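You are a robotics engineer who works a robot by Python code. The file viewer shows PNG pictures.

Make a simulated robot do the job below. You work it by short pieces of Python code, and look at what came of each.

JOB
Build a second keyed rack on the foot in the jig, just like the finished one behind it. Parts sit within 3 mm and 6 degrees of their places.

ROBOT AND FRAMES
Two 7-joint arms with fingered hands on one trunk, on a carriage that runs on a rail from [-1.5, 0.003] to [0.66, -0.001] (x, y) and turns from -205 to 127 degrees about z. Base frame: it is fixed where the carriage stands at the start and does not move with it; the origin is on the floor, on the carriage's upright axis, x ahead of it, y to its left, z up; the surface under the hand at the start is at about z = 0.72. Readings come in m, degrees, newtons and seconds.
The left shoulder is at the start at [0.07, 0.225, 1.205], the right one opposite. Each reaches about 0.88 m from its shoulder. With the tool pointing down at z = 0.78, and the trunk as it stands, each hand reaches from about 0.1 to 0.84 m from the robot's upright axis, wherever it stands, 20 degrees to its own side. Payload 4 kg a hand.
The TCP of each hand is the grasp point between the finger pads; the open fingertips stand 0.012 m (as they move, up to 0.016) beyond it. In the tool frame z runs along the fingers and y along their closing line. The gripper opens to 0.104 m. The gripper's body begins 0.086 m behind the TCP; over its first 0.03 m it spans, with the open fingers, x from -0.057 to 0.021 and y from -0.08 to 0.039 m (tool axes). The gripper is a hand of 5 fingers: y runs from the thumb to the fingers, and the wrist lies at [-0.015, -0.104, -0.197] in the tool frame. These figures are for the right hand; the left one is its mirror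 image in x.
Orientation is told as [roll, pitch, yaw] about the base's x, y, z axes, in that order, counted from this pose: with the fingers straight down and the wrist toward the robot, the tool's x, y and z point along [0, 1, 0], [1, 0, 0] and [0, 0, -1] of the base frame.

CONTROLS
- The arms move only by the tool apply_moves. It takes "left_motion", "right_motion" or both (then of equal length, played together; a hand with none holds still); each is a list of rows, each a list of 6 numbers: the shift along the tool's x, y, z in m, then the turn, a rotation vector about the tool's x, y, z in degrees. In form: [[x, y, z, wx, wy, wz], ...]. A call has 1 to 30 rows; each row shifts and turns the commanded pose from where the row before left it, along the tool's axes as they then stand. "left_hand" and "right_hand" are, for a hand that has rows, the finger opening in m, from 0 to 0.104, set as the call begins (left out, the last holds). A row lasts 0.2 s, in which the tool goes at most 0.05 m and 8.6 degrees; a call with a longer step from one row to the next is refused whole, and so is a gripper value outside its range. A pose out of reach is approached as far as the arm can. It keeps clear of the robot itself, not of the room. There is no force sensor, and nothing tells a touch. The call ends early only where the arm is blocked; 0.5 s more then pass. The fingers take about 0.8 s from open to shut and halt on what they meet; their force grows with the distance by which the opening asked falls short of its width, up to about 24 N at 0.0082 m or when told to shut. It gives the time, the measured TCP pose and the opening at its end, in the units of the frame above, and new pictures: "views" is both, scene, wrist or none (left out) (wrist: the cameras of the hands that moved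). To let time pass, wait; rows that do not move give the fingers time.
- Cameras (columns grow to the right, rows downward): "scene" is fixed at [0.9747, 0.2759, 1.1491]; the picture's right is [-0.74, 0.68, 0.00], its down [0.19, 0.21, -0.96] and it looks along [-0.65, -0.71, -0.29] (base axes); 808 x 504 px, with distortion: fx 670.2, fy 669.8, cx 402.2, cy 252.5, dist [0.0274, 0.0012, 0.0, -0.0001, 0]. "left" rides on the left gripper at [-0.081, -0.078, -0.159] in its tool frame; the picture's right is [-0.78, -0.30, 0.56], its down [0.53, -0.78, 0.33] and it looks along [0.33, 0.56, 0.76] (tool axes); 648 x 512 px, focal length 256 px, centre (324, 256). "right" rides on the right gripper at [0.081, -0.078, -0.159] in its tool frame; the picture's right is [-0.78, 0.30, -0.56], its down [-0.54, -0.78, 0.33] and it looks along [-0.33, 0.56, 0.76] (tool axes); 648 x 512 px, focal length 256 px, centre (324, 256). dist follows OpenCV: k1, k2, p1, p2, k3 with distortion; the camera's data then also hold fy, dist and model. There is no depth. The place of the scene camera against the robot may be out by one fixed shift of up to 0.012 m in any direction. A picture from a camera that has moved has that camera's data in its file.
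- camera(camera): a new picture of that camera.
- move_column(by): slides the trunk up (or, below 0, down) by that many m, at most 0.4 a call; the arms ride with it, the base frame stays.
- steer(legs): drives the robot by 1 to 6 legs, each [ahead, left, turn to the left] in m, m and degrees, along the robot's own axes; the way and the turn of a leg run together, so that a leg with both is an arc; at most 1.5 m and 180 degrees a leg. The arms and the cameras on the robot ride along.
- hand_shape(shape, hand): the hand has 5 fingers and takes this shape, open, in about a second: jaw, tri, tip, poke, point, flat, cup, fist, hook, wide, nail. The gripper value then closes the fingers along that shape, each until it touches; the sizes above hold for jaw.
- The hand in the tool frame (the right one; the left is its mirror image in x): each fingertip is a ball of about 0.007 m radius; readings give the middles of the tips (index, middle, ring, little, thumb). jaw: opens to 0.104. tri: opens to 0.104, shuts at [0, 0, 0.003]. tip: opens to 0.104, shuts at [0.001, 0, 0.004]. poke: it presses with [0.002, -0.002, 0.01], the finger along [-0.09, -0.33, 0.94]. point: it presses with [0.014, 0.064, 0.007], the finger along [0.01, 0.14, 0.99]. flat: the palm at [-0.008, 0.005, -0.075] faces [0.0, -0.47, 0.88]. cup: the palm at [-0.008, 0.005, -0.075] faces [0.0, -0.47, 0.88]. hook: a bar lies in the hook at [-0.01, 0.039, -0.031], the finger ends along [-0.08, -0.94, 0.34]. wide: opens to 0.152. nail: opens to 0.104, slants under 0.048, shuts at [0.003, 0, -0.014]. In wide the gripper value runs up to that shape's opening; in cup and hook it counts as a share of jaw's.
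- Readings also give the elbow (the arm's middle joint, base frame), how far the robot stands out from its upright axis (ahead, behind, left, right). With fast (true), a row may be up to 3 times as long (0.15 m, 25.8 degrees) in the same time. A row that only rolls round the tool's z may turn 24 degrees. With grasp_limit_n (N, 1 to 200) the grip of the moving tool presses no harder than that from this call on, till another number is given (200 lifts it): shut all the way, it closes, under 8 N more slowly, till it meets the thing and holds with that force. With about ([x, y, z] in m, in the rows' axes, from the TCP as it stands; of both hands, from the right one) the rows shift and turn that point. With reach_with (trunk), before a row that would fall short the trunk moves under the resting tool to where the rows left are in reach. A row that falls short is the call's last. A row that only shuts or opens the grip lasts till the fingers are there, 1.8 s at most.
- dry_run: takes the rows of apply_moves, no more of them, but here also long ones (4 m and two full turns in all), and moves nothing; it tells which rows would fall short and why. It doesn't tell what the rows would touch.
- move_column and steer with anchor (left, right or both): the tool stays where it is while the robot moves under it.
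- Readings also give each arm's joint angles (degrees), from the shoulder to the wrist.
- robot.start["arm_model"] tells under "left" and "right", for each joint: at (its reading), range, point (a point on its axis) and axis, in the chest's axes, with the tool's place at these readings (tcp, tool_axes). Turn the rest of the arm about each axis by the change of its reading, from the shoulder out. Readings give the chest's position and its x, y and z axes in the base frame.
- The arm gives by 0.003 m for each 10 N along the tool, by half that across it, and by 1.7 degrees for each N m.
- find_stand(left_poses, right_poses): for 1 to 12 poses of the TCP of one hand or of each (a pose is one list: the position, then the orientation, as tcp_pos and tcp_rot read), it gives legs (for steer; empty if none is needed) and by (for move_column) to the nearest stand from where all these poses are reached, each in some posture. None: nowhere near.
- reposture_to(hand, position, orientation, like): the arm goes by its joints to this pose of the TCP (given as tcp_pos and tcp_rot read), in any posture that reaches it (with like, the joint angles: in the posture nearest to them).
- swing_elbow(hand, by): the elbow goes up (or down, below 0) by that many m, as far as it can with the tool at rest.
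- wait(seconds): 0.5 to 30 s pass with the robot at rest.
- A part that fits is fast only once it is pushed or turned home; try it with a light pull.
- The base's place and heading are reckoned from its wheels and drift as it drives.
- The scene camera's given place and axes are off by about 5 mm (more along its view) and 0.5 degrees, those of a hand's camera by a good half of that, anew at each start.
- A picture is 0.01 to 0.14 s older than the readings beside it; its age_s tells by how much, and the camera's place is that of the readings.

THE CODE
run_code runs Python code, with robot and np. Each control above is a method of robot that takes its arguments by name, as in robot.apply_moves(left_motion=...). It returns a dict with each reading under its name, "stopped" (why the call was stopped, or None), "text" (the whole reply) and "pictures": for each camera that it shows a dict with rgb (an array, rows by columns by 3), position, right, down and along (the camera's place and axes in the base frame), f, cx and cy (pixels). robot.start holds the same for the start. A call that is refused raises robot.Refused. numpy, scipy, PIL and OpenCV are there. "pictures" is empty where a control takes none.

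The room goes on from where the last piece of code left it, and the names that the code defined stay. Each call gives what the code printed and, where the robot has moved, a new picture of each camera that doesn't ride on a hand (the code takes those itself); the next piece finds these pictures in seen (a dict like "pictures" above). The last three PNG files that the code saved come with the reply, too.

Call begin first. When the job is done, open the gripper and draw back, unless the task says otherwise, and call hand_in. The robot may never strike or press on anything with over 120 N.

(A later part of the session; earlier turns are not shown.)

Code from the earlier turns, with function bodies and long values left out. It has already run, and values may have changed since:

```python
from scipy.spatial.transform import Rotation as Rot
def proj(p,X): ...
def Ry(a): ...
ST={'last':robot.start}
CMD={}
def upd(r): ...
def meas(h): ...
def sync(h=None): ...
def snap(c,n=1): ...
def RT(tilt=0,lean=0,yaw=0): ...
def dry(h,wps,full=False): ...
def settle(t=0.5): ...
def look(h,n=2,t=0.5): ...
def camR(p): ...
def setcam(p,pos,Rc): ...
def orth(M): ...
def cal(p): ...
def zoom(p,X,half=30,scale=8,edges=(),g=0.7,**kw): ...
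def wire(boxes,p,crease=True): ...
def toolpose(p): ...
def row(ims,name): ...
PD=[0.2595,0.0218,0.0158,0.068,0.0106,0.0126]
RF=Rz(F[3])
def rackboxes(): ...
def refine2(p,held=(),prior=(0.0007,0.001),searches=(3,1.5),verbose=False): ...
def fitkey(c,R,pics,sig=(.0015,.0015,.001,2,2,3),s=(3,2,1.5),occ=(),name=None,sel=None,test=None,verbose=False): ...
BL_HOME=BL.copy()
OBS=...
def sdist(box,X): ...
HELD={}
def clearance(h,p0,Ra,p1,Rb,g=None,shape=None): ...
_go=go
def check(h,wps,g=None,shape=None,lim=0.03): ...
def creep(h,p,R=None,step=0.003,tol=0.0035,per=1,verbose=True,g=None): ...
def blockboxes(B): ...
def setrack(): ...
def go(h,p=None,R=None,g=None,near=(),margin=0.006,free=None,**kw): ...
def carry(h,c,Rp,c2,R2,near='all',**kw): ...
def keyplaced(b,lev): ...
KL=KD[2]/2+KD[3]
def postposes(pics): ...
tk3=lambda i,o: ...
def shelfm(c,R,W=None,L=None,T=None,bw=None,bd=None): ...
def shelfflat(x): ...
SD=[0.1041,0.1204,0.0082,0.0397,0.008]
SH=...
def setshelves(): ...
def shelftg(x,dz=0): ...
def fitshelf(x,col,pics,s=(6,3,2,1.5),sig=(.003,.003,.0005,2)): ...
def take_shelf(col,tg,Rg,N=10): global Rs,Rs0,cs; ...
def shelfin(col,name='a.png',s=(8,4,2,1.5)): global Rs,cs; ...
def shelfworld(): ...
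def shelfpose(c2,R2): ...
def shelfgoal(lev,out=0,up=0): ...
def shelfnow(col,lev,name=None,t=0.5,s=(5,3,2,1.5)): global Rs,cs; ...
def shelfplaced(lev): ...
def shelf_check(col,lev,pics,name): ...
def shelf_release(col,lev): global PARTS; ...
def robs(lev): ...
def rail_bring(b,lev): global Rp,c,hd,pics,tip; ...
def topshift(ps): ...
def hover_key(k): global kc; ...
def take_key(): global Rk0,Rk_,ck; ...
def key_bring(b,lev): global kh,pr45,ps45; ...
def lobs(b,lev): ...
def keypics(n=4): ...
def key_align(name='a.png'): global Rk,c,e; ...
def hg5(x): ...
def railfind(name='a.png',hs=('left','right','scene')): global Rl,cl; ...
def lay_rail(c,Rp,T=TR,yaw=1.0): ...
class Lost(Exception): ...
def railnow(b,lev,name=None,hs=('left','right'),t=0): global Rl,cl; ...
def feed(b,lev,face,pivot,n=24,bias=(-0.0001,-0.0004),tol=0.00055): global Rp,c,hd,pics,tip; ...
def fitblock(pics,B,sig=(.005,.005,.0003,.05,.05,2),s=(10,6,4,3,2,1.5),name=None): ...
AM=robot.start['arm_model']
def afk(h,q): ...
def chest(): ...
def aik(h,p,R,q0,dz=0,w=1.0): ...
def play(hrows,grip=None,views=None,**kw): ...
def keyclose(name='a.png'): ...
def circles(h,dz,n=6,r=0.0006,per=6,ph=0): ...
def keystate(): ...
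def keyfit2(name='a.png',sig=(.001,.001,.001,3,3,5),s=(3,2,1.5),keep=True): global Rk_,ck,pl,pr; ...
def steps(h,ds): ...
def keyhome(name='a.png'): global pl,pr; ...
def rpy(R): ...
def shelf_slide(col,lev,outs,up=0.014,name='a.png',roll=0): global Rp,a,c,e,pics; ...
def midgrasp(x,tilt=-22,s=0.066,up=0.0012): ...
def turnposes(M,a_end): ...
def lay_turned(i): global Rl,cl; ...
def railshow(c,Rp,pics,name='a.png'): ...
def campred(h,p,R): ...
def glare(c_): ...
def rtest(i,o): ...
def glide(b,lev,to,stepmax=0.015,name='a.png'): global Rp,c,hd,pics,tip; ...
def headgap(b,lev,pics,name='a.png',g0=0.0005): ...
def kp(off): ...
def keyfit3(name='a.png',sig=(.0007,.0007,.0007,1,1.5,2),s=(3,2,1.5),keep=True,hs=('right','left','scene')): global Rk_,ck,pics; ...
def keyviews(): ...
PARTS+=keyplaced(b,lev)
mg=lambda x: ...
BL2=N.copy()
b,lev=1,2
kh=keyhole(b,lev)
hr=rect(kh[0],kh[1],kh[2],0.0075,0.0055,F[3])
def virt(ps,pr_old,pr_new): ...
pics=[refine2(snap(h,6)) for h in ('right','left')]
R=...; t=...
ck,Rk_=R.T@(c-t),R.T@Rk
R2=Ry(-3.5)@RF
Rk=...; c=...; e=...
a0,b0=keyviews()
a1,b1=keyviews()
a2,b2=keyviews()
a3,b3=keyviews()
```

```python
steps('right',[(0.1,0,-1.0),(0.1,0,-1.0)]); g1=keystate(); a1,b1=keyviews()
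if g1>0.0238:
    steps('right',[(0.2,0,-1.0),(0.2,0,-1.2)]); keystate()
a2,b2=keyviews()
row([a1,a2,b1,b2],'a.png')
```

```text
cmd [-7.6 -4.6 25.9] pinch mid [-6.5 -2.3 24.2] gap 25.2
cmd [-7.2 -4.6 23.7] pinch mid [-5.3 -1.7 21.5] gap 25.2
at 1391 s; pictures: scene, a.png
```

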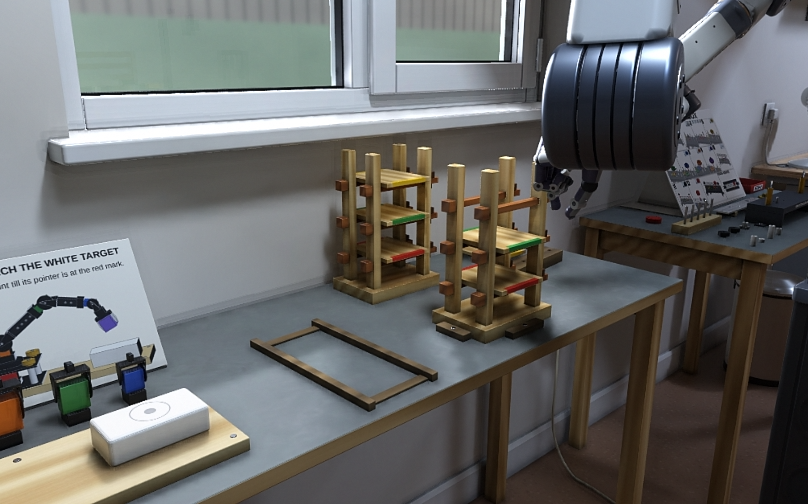

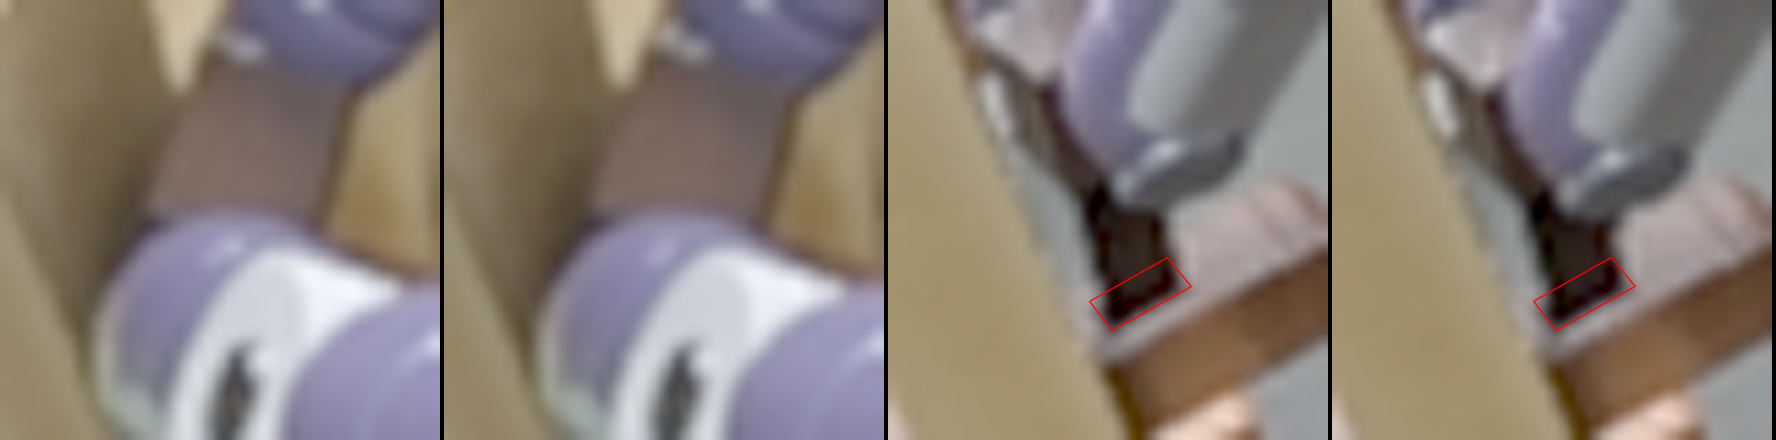

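```python
ok=creep('right',CMD['right'][0]+[0.001,0,-0.006],step=0.0018,tol=0.0035); keystate()
_go('right',g=0.022,hold=4,quiet=True)
_go('right',CMD['right'][0]+[-0.012,0,0.004],step=0.005,quiet=True)
_go('right',CMD['right'][0]+[-0.014,0,0.012],step=0.01,quiet=True)
keyhome()
PARTS+=keyplaced(b,lev); setrack()
go('right',CMD['right'][0]+[-0.06,0,0.0],quiet=True)
go('left',(0.38,-0.27,0.94),RT(-20),quiet=True); print(topshift(snap('scene',4)))
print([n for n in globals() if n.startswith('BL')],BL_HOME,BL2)
```

```text
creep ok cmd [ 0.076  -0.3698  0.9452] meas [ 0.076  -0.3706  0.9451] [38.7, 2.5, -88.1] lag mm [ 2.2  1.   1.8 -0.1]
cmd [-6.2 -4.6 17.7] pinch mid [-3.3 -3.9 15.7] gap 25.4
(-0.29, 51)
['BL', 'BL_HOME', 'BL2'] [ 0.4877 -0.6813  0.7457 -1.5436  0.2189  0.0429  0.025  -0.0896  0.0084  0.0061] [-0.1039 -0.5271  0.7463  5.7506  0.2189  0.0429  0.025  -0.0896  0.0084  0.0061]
at 1400 s; pictures: scene, a.png
```

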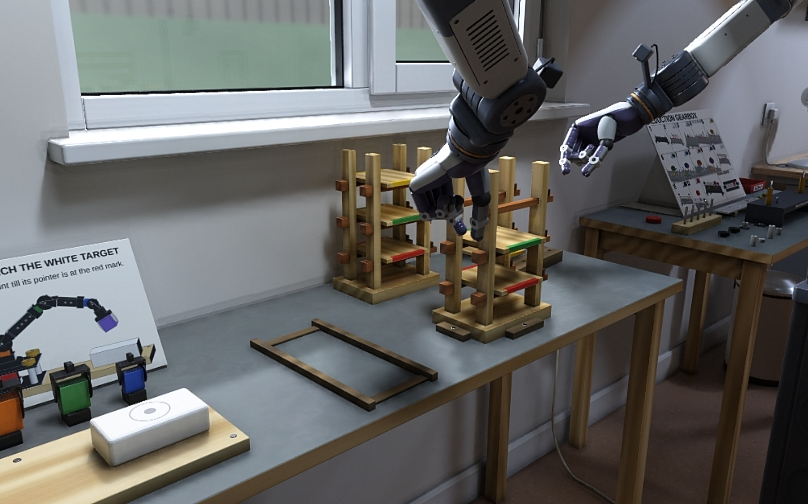

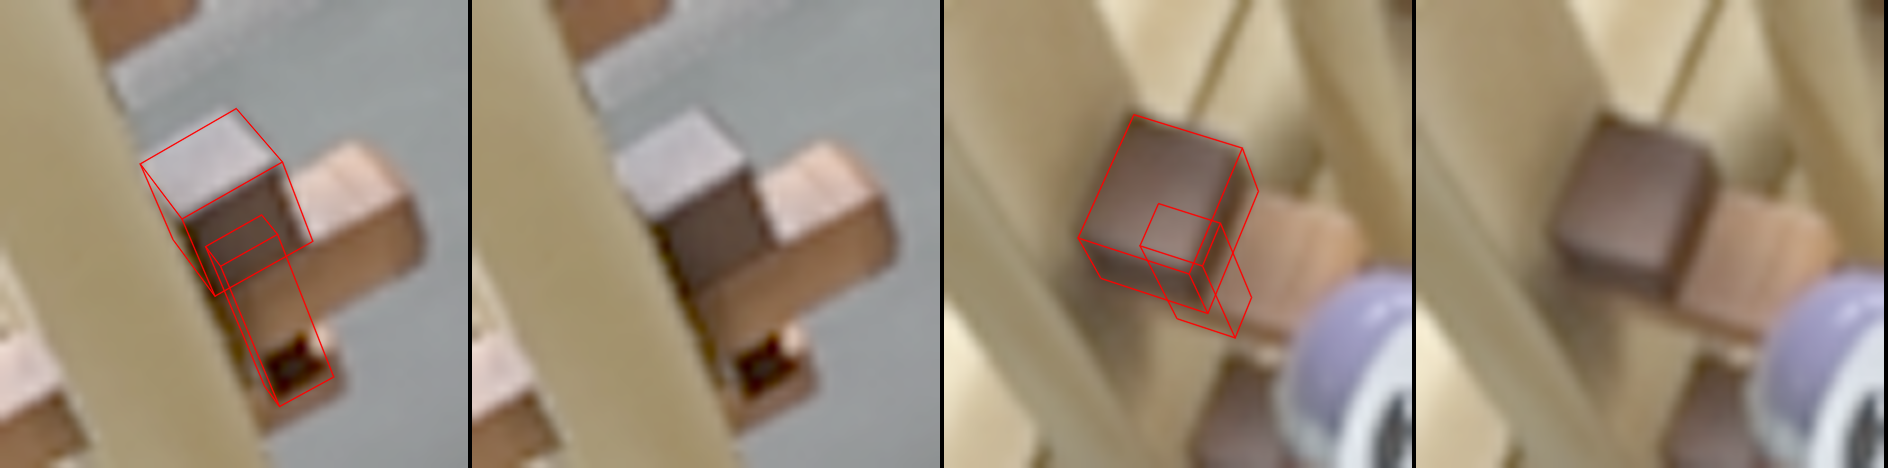

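```python
def armclear(h,q,dz=0):
    # forearm and upper arm as capsules against the racks, sill and poster
    m=AM[h]; P=np.array(m['point']); A=np.array(m['axis']); d=np.radians(np.array(q)-np.array(m['at'])); R=np.eye(3); t=np.zeros(3); J=[]
    for i in range(7):
        J.append(R@P[i]+t); Ri=Rot.from_rotvec(A[i]/np.linalg.norm(A[i])*d[i]).as_matrix(); t=R@(P[i]-Ri@P[i])+t; R=R@Ri
    cp,cR=chest(); J=cp+[0,0,dz]+np.array(J)@cR.T
    X=np.vstack([np.linspace(J[1],J[3],10),np.linspace(J[3],J[5],12),np.linspace(J[5],J[6],3)])
    return {k:round(float(min(sdist(b_,X).min() for b_ in OBS[k])-0.06),3) for k in ('rack','model','sill','poster','wall')}
q=np.array(ST['last']['right_joint angles'])
for dz in (0,-0.1):
    for tilt in (0,15):
        for p_ in ((-0.104,-0.527,0.7365),(0.16,-0.25,0.80),(0.43,-0.37,0.749)):
            q1,m,er,el=aik('right',np.array(p_),RT(tilt),[20,30,-70,90,-20,-50,90],dz); print(dz,tilt,p_,np.round(q1),round(m),round(er,2),np.round(el,2),armclear('right',q1,dz))
for dz in (0,-0.1):
    for tilt,lean in ((0,0),(0,-15),(-15,-15)):
        p_=np.array([0.4877,-0.6813,0.7365]); q1,m,er,el=aik('left',p_,RT(tilt,lean),ST['last']['left_joint angles'],dz); print('L',dz,tilt,lean,np.round(q1),round(m),round(er,2),np.round(el,2),armclear('left',q1,dz),{k:round(v[0],3) for k,v in clearance('left',p_,RT(tilt,lean),p_,RT(tilt,lean),0.056,'tri').items() if v[0]<0.04})
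```

```text
0 0 (-0.104, -0.527, 0.7365) [ 31.  32. -77.  56.   1. -24.  78.] 54 0.0 [-0.23 -0.22  1.16] {'rack': 0.149, 'model': 0.178, 'sill': 0.201, 'poster': 0.712, 'wall': 0.229}
0 0 (0.16, -0.25, 0.8) [ -3.  18. -73.  95. -36. -70.  84.] 41 0.0 [-0.15 -0.06  1.09] {'rack': 0.12, 'model': 0.344, 'sill': 0.455, 'poster': 0.601, 'wall': 0.506}
0 0 (0.43, -0.37, 0.749) [ 22. -39. -85.   7. -26. -41. 104.] -16 16.83 [ 0.16 -0.17  1.18] {'rack': 0.093, 'model': 0.252, 'sill': 0.346, 'poster': 0.352, 'wall': 0.391}
0 15 (-0.104, -0.527, 0.7365) [ 30.  33. -76.  50.  32.  -5.  56.] 48 0.0 [-0.23 -0.22  1.16] {'rack': 0.188, 'model': 0.212, 'sill': 0.205, 'poster': 0.749, 'wall': 0.229}
0 15 (0.16, -0.25, 0.8) [  2.  26. -79.  98. -34. -57. 101.] 46 0.0 [-0.2  -0.08  1.1 ] {'rack': 0.116, 'model': 0.344, 'sill': 0.456, 'poster': 0.629, 'wall': 0.506}
0 15 (0.43, -0.37, 0.749) [ 22. -36. -88.   7. -32. -32. 120.] -13 6.73 [ 0.15 -0.17  1.17] {'rack': 0.076, 'model': 0.243, 'sill': 0.347, 'poster': 0.354, 'wall': 0.388}
-0.1 0 (-0.104, -0.527, 0.7365) [ 30.  44. -70.  82.  12. -39.  66.] 62 0.0 [-0.29 -0.2   1.1 ] {'rack': 0.149, 'model': 0.178, 'sill': 0.201, 'poster': 0.712, 'wall': 0.229}
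-0.1 0 (0.16, -0.25, 0.8) [-15.  15. -61. 115. -39. -76.  63.] 29 0.0 [-0.13  0.01  0.99] {'rack': 0.12, 'model': 0.344, 'sill': 0.455, 'poster': 0.601, 'wall': 0.506}
-0.1 0 (0.43, -0.37, 0.749) [ 27. -30. -90.  39. -10. -69.  93.] -7 0.02 [ 0.12 -0.2   1.06] {'rack': 0.07, 'model': 0.261, 'sill': 0.345, 'poster': 0.324, 'wall': 0.386}
-0.1 15 (-0.104, -0.527, 0.7365) [ 28.  47. -67.  78.  29. -21.  58.] 66 0.0 [-0.3  -0.19  1.1 ] {'rack': 0.188, 'model': 0.212, 'sill': 0.205, 'poster': 0.749, 'wall': 0.229}
-0.1 15 (0.16, -0.25, 0.8) [ -8.  28. -67. 118. -30. -66.  82.] 26 0.0 [-0.2  -0.03  1.01] {'rack': 0.116, 'model': 0.344, 'sill': 0.456, 'poster': 0.629, 'wall': 0.506}
-0.1 15 (0.43, -0.37, 0.749) [ 27. -19. -90.  54. -12. -61. 102.] 4 0.0 [ 0.06 -0.21  1.03] {'rack': 0.052, 'model': 0.245, 'sill': 0.348, 'poster': 0.345, 'wall': 0.386}
L 0 0 0 [ 42.  11. -41.   7.  68.  -8. -27.] 5 27.2 [ 0.44 -0.31  1.18] {'rack': 0.185, 'model': 0.164, 'sill': 0.088, 'poster': 0.105, 'wall': 0.113} {'table': np.float64(0.006), 'wall': np.float64(0.009)}
L 0 0 -15 [ 41.  13. -79.   7.  65.  10.  16.] 5 25.59 [ 0.44 -0.3   1.16] {'rack': 0.181, 'model': 0.167, 'sill': 0.118, 'poster': 0.11, 'wall': 0.135} {'table': np.float64(-0.002), 'wall': np.float64(0.015)}
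L 0 -15 -15 [ 38.  13. -32.   7. -24.  14.  68.] 5 31.08 [ 0.45 -0.29  1.16] {'rack': 0.2, 'model': 0.188, 'sill': 0.122, 'poster': 0.096, 'wall': 0.141} {'table': np.float64(-0.002), 'wall': np.float64(0.015)}
L -0.1 0 0 [ 49.  27. -79.  34.  61. -20.  21.] 32 0.0 [ 0.52 -0.31  1.12] {'rack': 0.223, 'model': 0.178, 'sill': 0.072, 'poster': 0.076, 'wall': 0.075} {'table': np.float64(0.006), 'wall': np.float64(0.009)}
L -0.1 0 -15 [ 42.  32. -76.  44. -11. -11.  89.] 42 0.0 [ 0.55 -0.28  1.1 ] {'rack': 0.224, 'model': 0.178, 'sill': 0.119, 'poster': 0.082, 'wall': 0.112} {'table': np.float64(-0.002), 'wall': np.float64(0.015)}
L -0.1 -15 -15 [ 43.  31. -76.  34.   9.   7.  81.] 32 0.0 [ 0.54 -0.28  1.1 ] {'rack': 0.254, 'model': 0.211, 'sill': 0.126, 'poster': 0.051, 'wall': 0.112} {'table': np.float64(-0.002), 'wall': np.float64(0.015)}
at 1400 s; pictures: none, as the robot has not moved
```

```python
go('left',(0.42,-0.40,0.92),RT(-38),quiet=True)
go('right',(-0.09,-0.45,0.88),RT(10),quiet=True)
r=upd(robot.move_column(by=-0.10,anchor='both')); settle(); sync(); print(r['stopped'],r['chest position'],meas('left')[0],meas('right')[0],ST['last']['right_joint angles'],ST['last']['left_joint angles'])
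go('right',(-0.11,-0.53,0.86),RT(0),quiet=True)
r=upd(robot.hand_shape(shape='wide',hand='right')); _go('right',g=0.13,hold=3,quiet=True)
pr=cal(look('right',3)); N=fitblock([pr],BL2,s=(10,6,4,3,2,1.5),sig=(.006,.006,.0003,.05,.05,3),name='b.png'); print(N)
x1,pts=fitshelf(SH['y'],'y',[pr],s=(10,6,3,2,1.5))
row([zoom(pr,x1[:3],(200,170),3,wire(shelfflat(list(x1)+SD)[0],pr),pts=pts[0],g=0.7)],'a.png')
check('right',[shelftg(x1,0.07),shelftg(x1,0.022),shelftg(x1)],g=0.131); dry('right',[shelftg(x1,0.07),shelftg(x1,0.022),shelftg(x1)])
```

```text
None [0.161, -0.0002, 1.3153] [ 0.4208 -0.3999  0.9185] [-0.091  -0.4477  0.882 ] [81.3, 62.4, -129.1, 117.9, 8.3, -39.9, 107.2] [20.2, 82.7, -67.0, 117.7, 5.0, -5.4, 107.6]
block [-0.   1.7  0. ] [ 0.02 -0.01  0.64] [182]
[-0.104  -0.5254  0.7464  6.3935  0.2189  0.0429  0.025  -0.0896  0.0084  0.0061]
y [-0.1316 -0.65    0.7368  0.1698] [158]
[-0.116 -0.65   0.8  ] {'wall': (np.float64(8.9), 1.0, 16)}
[-0.116 -0.65   0.752] {'table': (np.float64(29.8), 1.0, 0), 'wall': (np.float64(8.9), 0.0, 16), 'block': (np.float64(22.3), 1.0, 20), 'shelves': (np.float64(15.2), 1.0, 0)}
[-0.116 -0.65   0.73 ] {'table': (np.float64(7.8), 1.0, 0), 'wall': (np.float64(8.9), 0.0, 16), 'block': (np.float64(10.8), 1.0, 21), 'shelves': (np.float64(3.3), 1.0, 0)}
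every row is in reach
at 1409 s; pictures: scene, b.png, a.png
```

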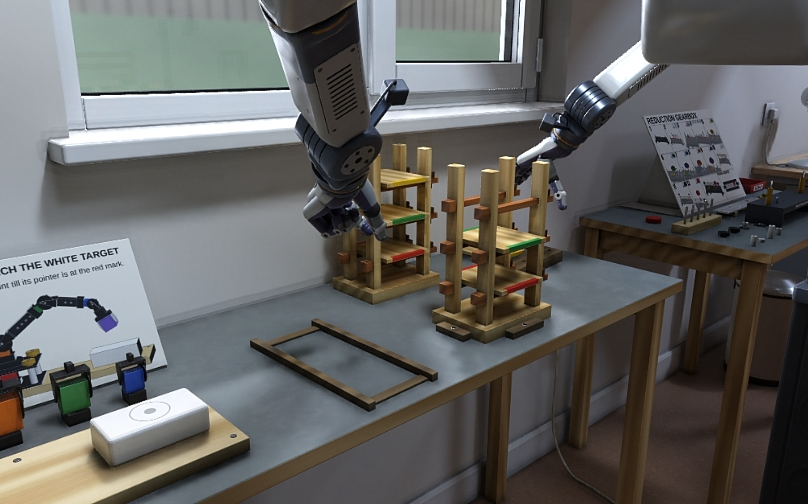

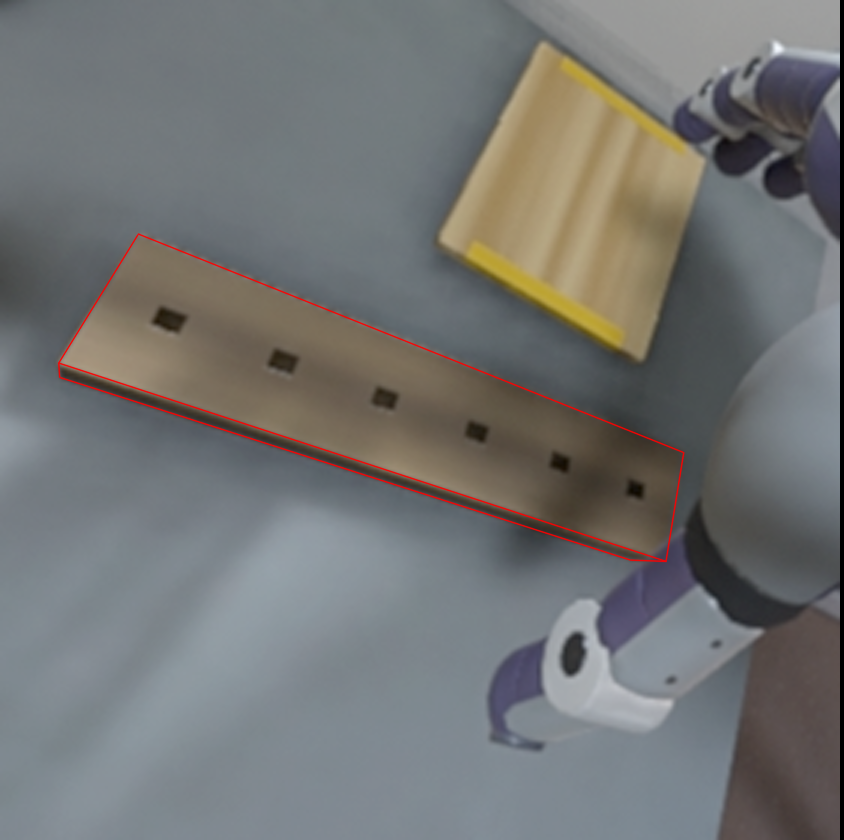

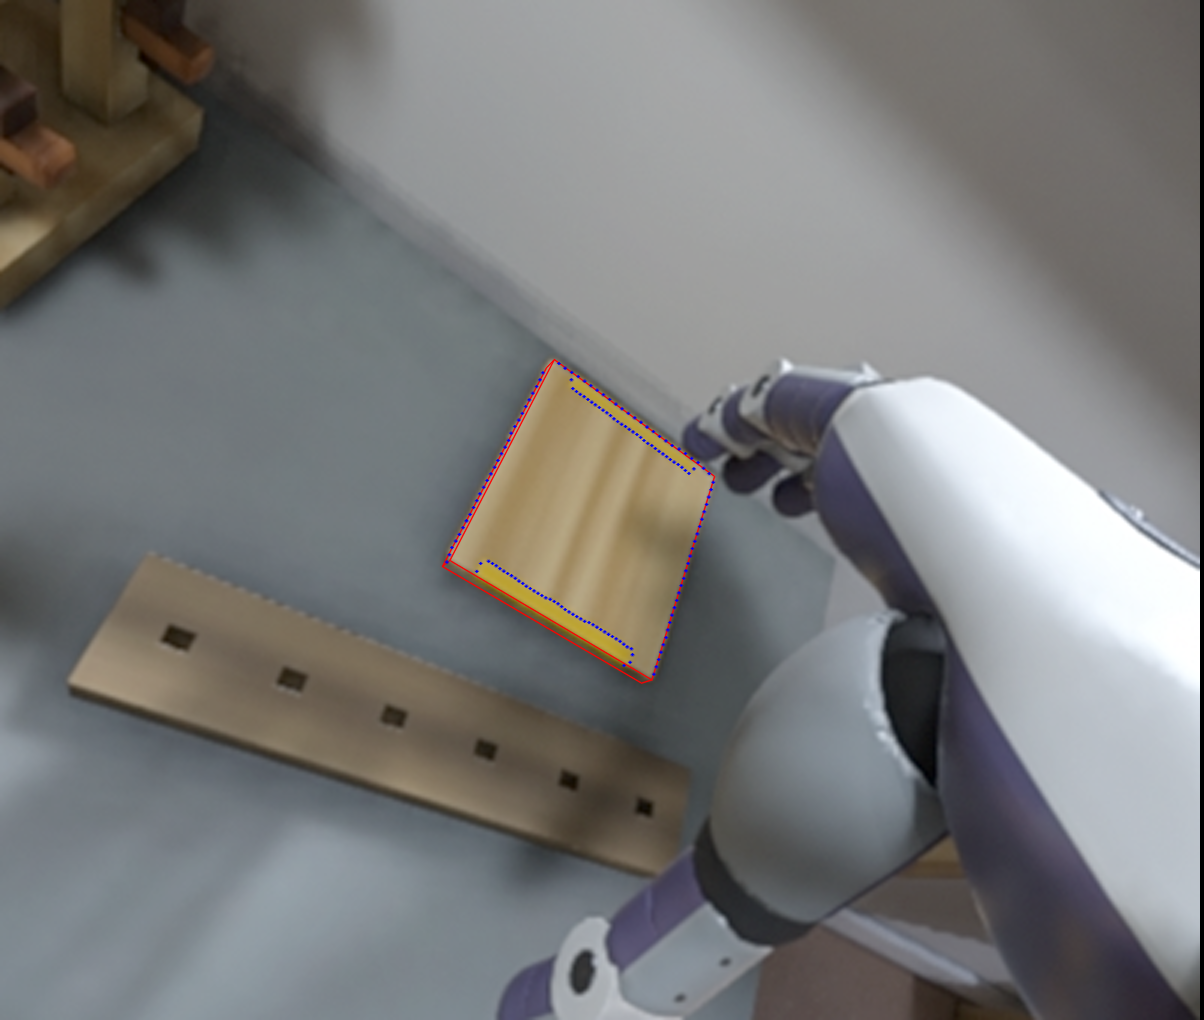

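```python
BL2=N.copy(); OBS['block']=blockboxes(BL2); SH['y']=x1; setshelves(); col,lev='y',2
go('right',*shelftg(x1,0.07),g=0.133,step=0.02,quiet=True)
p=cal(look('right')); x1,pts=fitshelf(x1,col,[p],s=(6,3,2,1.5))
go('right',*shelftg(x1,0.022),step=0.012,quiet=True)
p=cal(look('right')); x2,pts=fitshelf(x1,col,[p]); SH[col]=x2; setshelves()
row([zoom(p,x2[:3],(200,170),3,wire(shelfflat(list(x2)+SD)[0],p),pts=pts[0],g=0.7)],'a.png')
tg,Rg=shelftg(x2); e=toolpose(p)[0]-CMD['right'][0]; print('cam-cmd',np.round(e*1000,1),ST['last']['right_fingertips']); tg=tg-0.5*e
check('right',[(tg,Rg)]); dry('right',[(tg,Rg)]); print(ST['last']['right_joint angles'])
```

```text
y [-0.1314 -0.6515  0.7361  0.1471] [253]
y [-0.1315 -0.652   0.7366 -0.3588] [171]
cam-cmd [-0.3  0.1 -0.3] [[0.0055, 0.074, -0.0073], [-0.0112, 0.0738, -0.0046], [-0.0283, 0.0733, -0.009], [-0.0436, 0.0687, -0.0289], [-0.0004, -0.0737, -0.0068]]
[-0.115 -0.652  0.73 ] {'table': (np.float64(8.1), 1.0, 0), 'wall': (np.float64(5.7), 1.0, 1), 'block': (np.float64(13.3), 1.0, 21), 'shelves': (np.float64(6.3), 1.0, 20)}
every row is in reach
[65.5, 28.2, -121.4, 53.1, 36.1, -18.2, 82.8]
at 1414 s; pictures: scene, a.png
```

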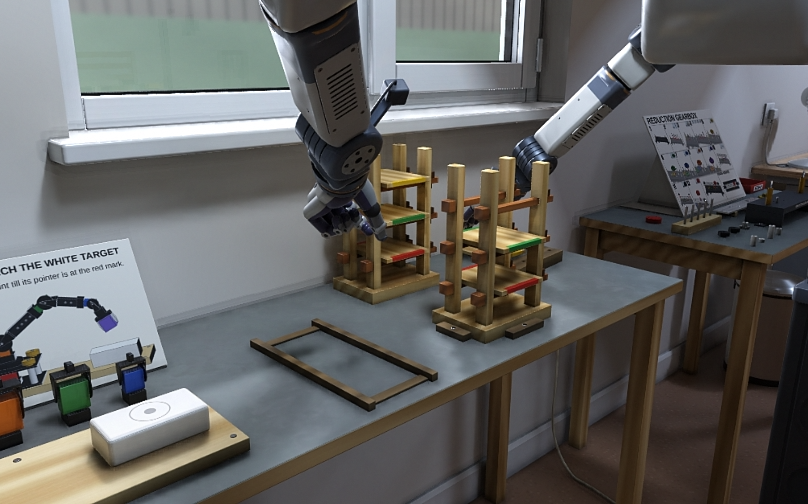

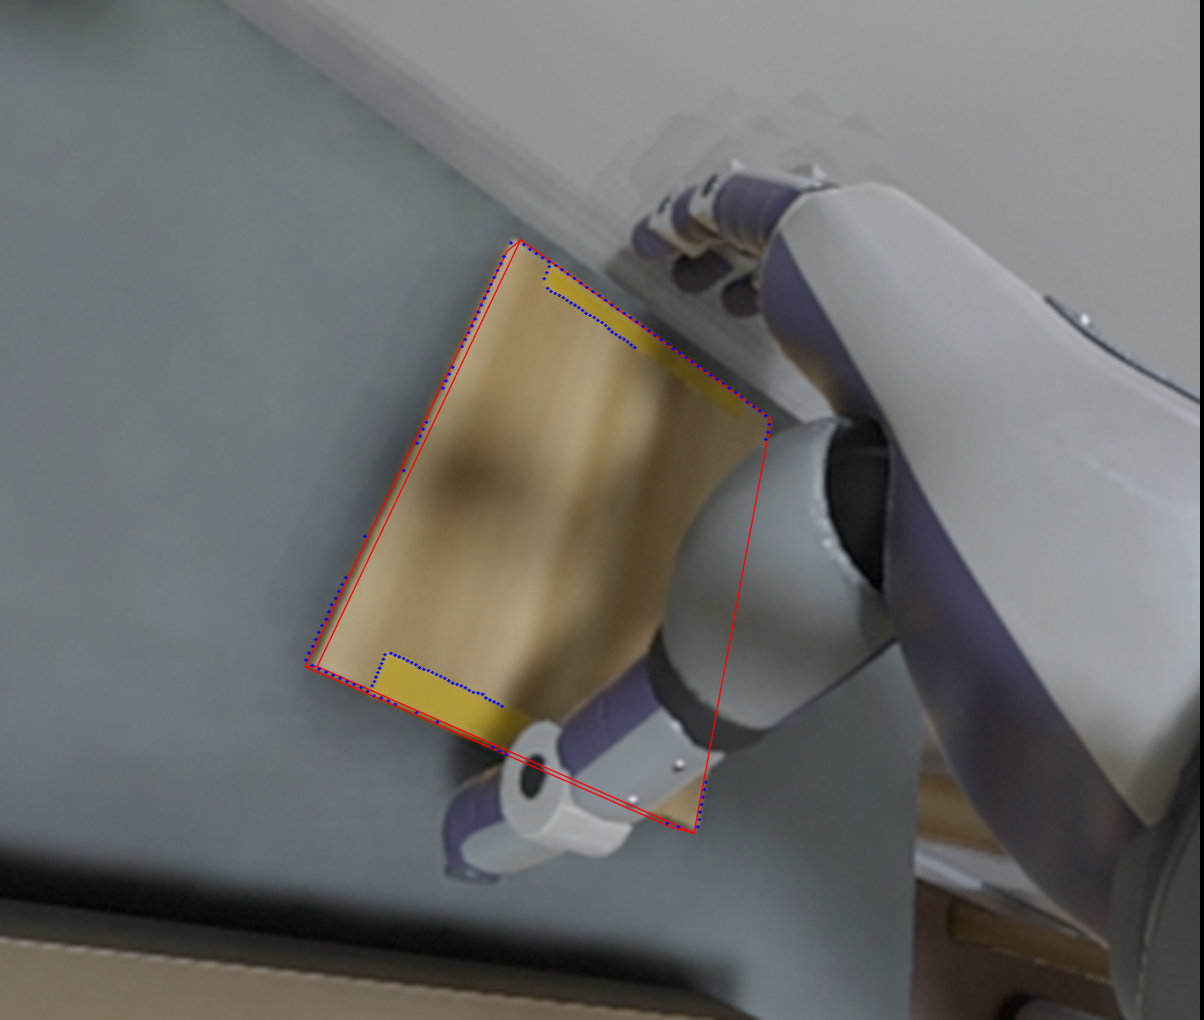

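```python
ok=take_shelf('y',tg+[0,0.001,0],Rg); print(ok)
if ok:
    p=shelfin('y')
    W=[shelfpose(np.array([-0.12,-0.60,0.83]),RF),shelfpose(np.array([-0.08,-0.40,0.86]),RF)]
    check('right',W); dry('right',W)
```

```text
creep ok cmd [-0.1154 -0.6511  0.73  ] meas [-0.1171 -0.6509  0.7301] [-0.3, 0.1, -90.5] lag mm [-0.2 -0.4  0.   0.8  0.   0.1]
right at [-0.1161 -0.6504  0.7314] [-0.2, 0.2, -90.4] err mm [-0.7  0.7  1.4] deg [ 0.2  0.2 -0. ] w 0.1103
[[0.0059, 0.0652, -0.0009], [-0.0103, 0.0648, 0.0016], [-0.0277, 0.065, -0.0026], [-0.0431, 0.055, -0.0183], [-0.0007, -0.0658, -0.0009]]
in hand [-15.1   1.7  -1. ]
right at [-0.1169 -0.6512  0.7702] [-0.3, 0.0, -90.4] err mm [-1.5 -0.1  0.2] deg [ 0.   0.3 -0. ] w 0.111
True
in hand [-13.4  -0.4   0.6] [-0.86  0.92 -0.07] 0.111 [[0.0059, 0.0652, -0.0009], [-0.0103, 0.0648, 0.0016], [-0.0277, 0.065, -0.0026], [-0.0431, 0.055, -0.0183], [-0.0007, -0.0658, -0.0009]]
[-0.107 -0.6    0.831] {'wall': (np.float64(16.9), 0.0, 1)}
[-0.067 -0.4    0.861] {}
every row is in reach
at 1423 s; pictures: scene, a.png
```

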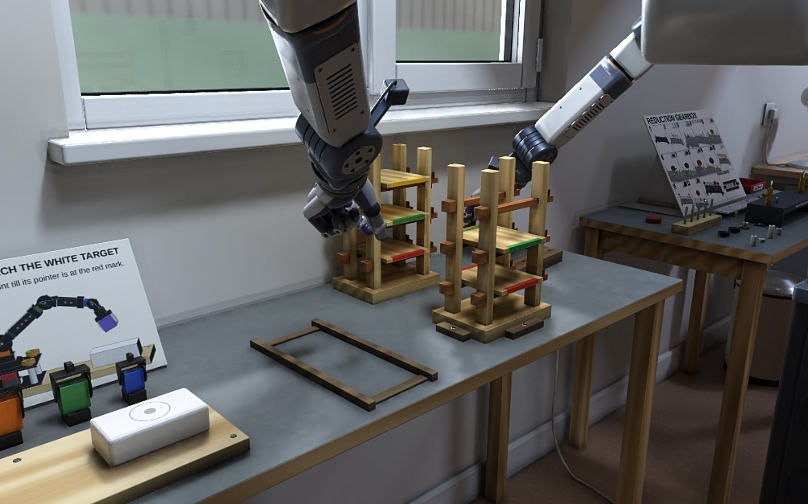

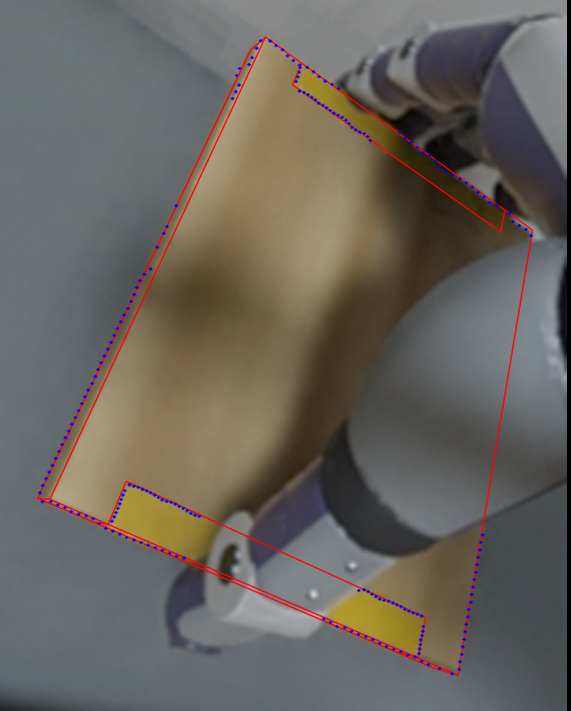

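```python
for p_,R_ in W: go('right',p_,R_,step=0.02,quiet=True)
r=upd(robot.move_column(by=0.09)); settle(); sync(); print(r['stopped'],r['chest position'],meas('right')[0],meas('left')[0])
go('left',(0.42,-0.385,0.945),RT(-38),quiet=True)
p=shelfin('y','b.png')
zz=shelfgoal(lev,0.144,0.018)[2]
W=[shelfpose(np.array([-0.04,-0.255,zz]),RF),shelfpose(shelfgoal(lev,0.144,0.018),RF)]
W2=[shelfpose(shelfgoal(lev,o,0.014),RF) for o in (0.11,0.07,0.03,0)]+[shelfpose(shelfgoal(lev,0,0),RF)]
check('right',W); r=dry('right',W+W2)
if 'every row' in r['text']:
    for p_,R_ in W: go('right',p_,R_,step=0.025,quiet=True)
    c,Rp,e,a,pics=shelfnow(col,lev,'a.png')
    W2=[shelfpose(shelfgoal(lev,o,0.014),RF) for o in (0.11,0.07,0.03,0)]+[shelfpose(shelfgoal(lev,0,0),RF)]
    H=HELD['right']; HELD['right']=None; check('right',W2); HELD['right']=H; dry('right',W2); print(ST['last']['right_joint angles'],ST['last']['right_fingertips'],cs)
```

```text
None [0.1624, -0.0006, 1.4041] [-0.0664 -0.3999  0.9518] [ 0.4201 -0.4005  1.0087]
in hand [-13.6  -1.4   1.2] [-1.1  -0.12  0.11] 0.1111 [[0.0064, 0.0646, 0.0002], [-0.0113, 0.0639, 0.0001], [-0.0283, 0.0645, -0.0025], [-0.0431, 0.055, -0.0183], [-0.0004, -0.0673, -0.0012]]
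[-0.026 -0.257  0.951] {}
[ 0.174 -0.257  0.951] {'rack': (np.float64(20.3), 0.82, 16)}
every row is in reach
[121, 24, 52] shelf-goal [  0.8 144.5  17.3] rot [-0.3  -1.43 -0.11] dc [0.5, 0.6, 0.1]
[ 0.174 -0.291  0.946] {'rack': (np.float64(14.9), 1.0, 17), 'rail': (np.float64(11.8), 1.0, 0)}
[ 0.173 -0.331  0.946] {'rack': (np.float64(14.8), 0.17, 17), 'rail': (np.float64(10.9), 0.17, 0)}
[ 0.173 -0.371  0.946] {'rack': (np.float64(14.8), 0.83, 17), 'rail': (np.float64(10.9), 1.0, 0)}
[ 0.173 -0.401  0.946] {'rack': (np.float64(14.8), 0.0, 17), 'rail': (np.float64(10.9), 0.0, 0)}
[ 0.173 -0.401  0.932] {'rack': (np.float64(17.8), 1.0, 18), 'rail': (np.float64(15.1), 1.0, 20)}
every row is in reach
[40.2, 15.1, -109.3, 122.7, -0.8, -106.9, 108.1] [[0.0064, 0.0646, 0.0002], [-0.0113, 0.0639, 0.0001], [-0.0283, 0.0645, -0.0025], [-0.0431, 0.055, -0.0183], [0.0001, -0.0668, -0.0011]] [-0.0136 -0.0019  0.0012]
at 1435 s; pictures: scene, b.png, a.png
```

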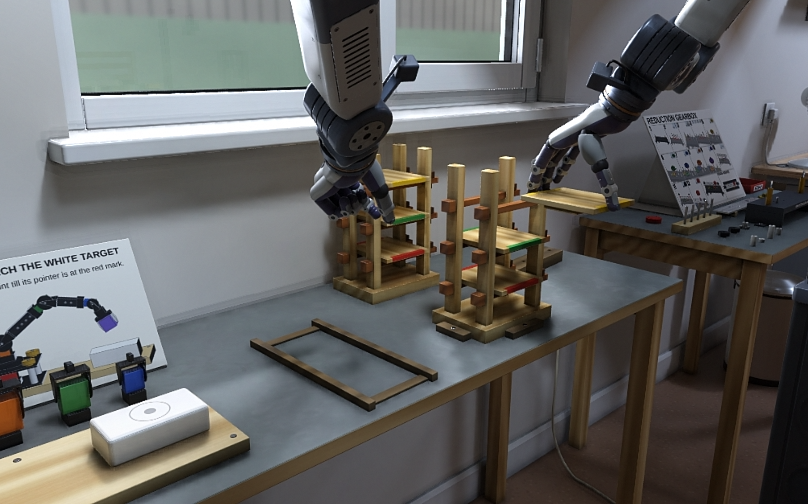

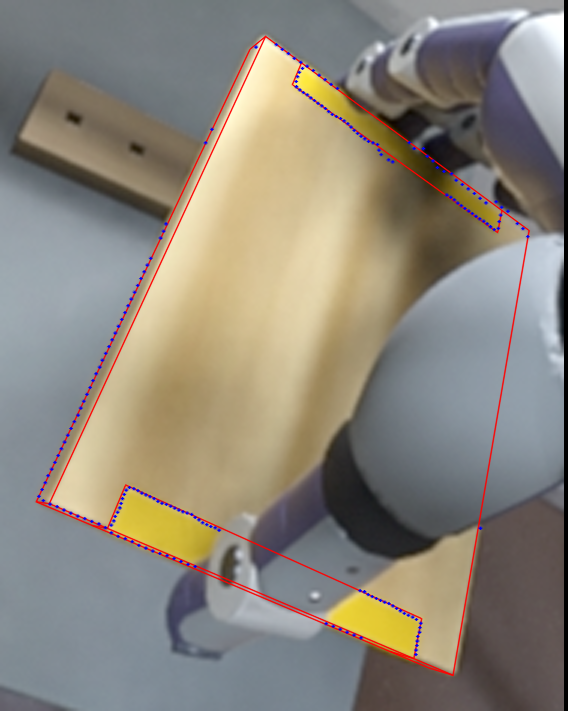

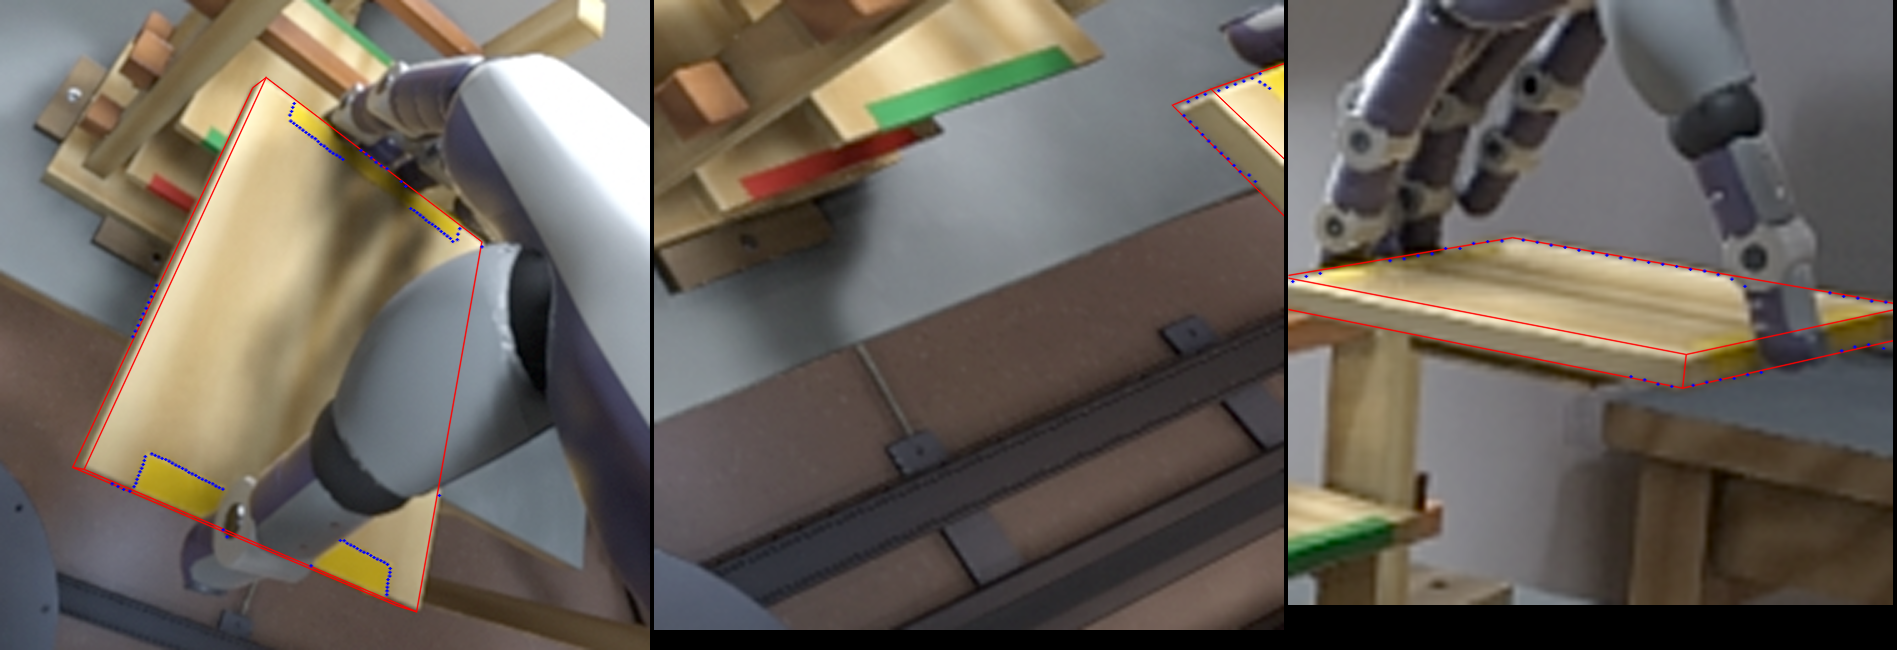

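```python
TS0=-0.33
ok=shelf_slide(col,lev,[0.120,0.110,0.098,0.07,0.05,0.042,0.03,0.0],up=0.014); print(ok,cs,ST['last']['right_tcp_rot'],ST['last']['right_joint angles'])
```

```text
[121, 47, 43] shelf-goal [  0.1 121.   14. ] rot [-0.1   0.17  0.53] dc [0.2, 0.5, 0.1]
[121, 43, 42] shelf-goal [ -0.7 109.2  13.9] rot [-0.05  0.12 -0.12] dc [0.6, 0.4, 0.1]
[126, 50, 41] shelf-goal [ 0.7 99.1 13.4] rot [ 0.45 -0.29 -0.19] dc [0.3, 0.6, 0.1]
[147, 48, 30] shelf-goal [-1.1 68.8 15.4] rot [ 0.32  1.   -0.35] dc [0.5, 0.6, 0.1]
[170, 44, 30] shelf-goal [-0.5 68.8 14.1] rot [-0.6   0.45  0.18] dc [0.4, 0.6, 0.1]
[163, 67, 29] shelf-goal [ 0.1 52.  13.7] rot [ 0.2  -0.19 -0.11] dc [0.5, 0.6, 0.1]
[159, 69, 30] shelf-goal [ 0.3 42.  13.8] rot [0.06 0.2  0.2 ] dc [0.8, 0.4, 0.1]
[165, 81, 28] shelf-goal [ 0.2 30.7 13.5] rot [ 0.15 -0.71  0.82] dc [0.7, 1.0, 0.7]
STOP 0.03 -5.47
False [-0.0142 -0.001   0.0011] [-0.5, 1.1, -90.2] [47.9, 18.3, -100.5, 112.6, 8.6, -92.5, 99.8]
at 1442 s; pictures: scene
```

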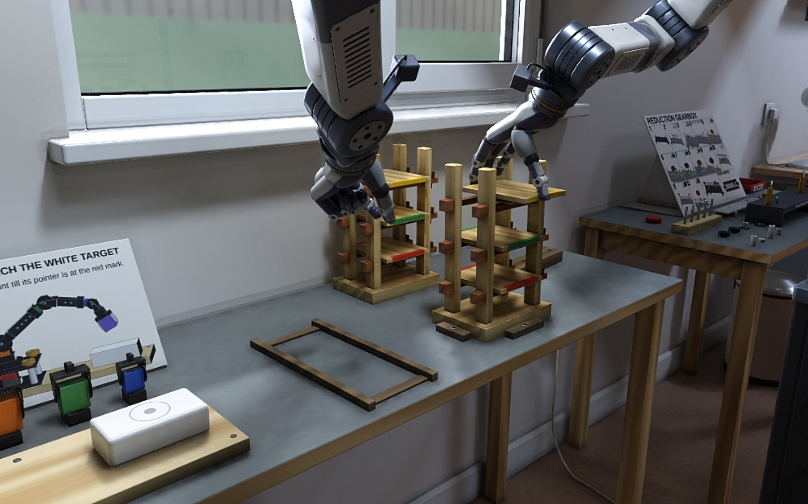

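```python
pt=[cal(snap(h,3)) for h in ('right','left','scene')]
creep('right',CMD['right'][0]+RF[:,1]*0.011,step=0.0015,tol=0.01)
c,Rp,e,a,pics=shelfnow(col,lev); print(topshift(pics[2]))
cr=[c+Rp@np.array([sx*0.052,-0.06,0]) for sx in (1,-1)]
row([zoom(pt[0],cr[0],45,6.5,g=0.6),zoom(pt[1],cr[0],45,6.5,g=0.6),zoom(pt[1],cr[1],45,6.5,g=0.6)],'b.png')
ww=lambda p: wire(shelfm(c,Rp)[0]+rackboxes(),p)
row([zoom(pics[0],cr[0],45,6.5,ww(pics[0]),g=0.6),zoom(pics[1],cr[0],45,6.5,ww(pics[1]),g=0.6),zoom(pics[1],cr[1],45,6.5,ww(pics[1]),g=0.6)],'a.png')
postposes(pics); print(SD,PD)
```

```text
creep ok cmd [ 0.1733 -0.3616  0.9471] meas [ 0.1744 -0.3596  0.946 ] [-0.5, 1.1, -90.5] lag mm [-2.4 -2.2 -0.9 -1.  -0.2 -2.5 -1.3 -2. ]
[4, 10, 4] shelf-goal [ 0.  42.1 13.3] rot [-1.36 -0.27  0.4 ] dc [0.5, 0.6, 0.1]
(-0.31, 63)
(1, -1) [56, 107, 99] holes [[-1.0, -0.7, 0.2], [-0.6, -0.3, 0.2], [-0.2, 0.1, 0.2]] rot [-0.32  0.38  1.64]
(-1, -1) [20, 21, 27] holes [[-0.5, 0.2, -0.1], [-0.7, -0.1, -0.1], [-0.9, -0.3, -0.1]] rot [ 0.22 -0.17 -0.25]
(1, 1) [68, 120, 100] holes [[-0.0, -0.1, 0.3], [0.2, 0.1, 0.3], [0.5, 0.2, 0.3]] rot [-0.12  0.24  1.46]
(-1, 1) [2, 37, 73] holes [[0.6, 0.3, -0.3], [0.1, -0.1, -0.3], [-0.4, -0.4, -0.3]] rot [ 0.29 -0.39 -0.12]
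[0.1041, 0.1204, 0.0082, 0.0397, 0.008] [0.2595, 0.0218, 0.0158, 0.068, 0.0106, 0.0126]
at 1447 s; pictures: scene, b.png, a.png
```

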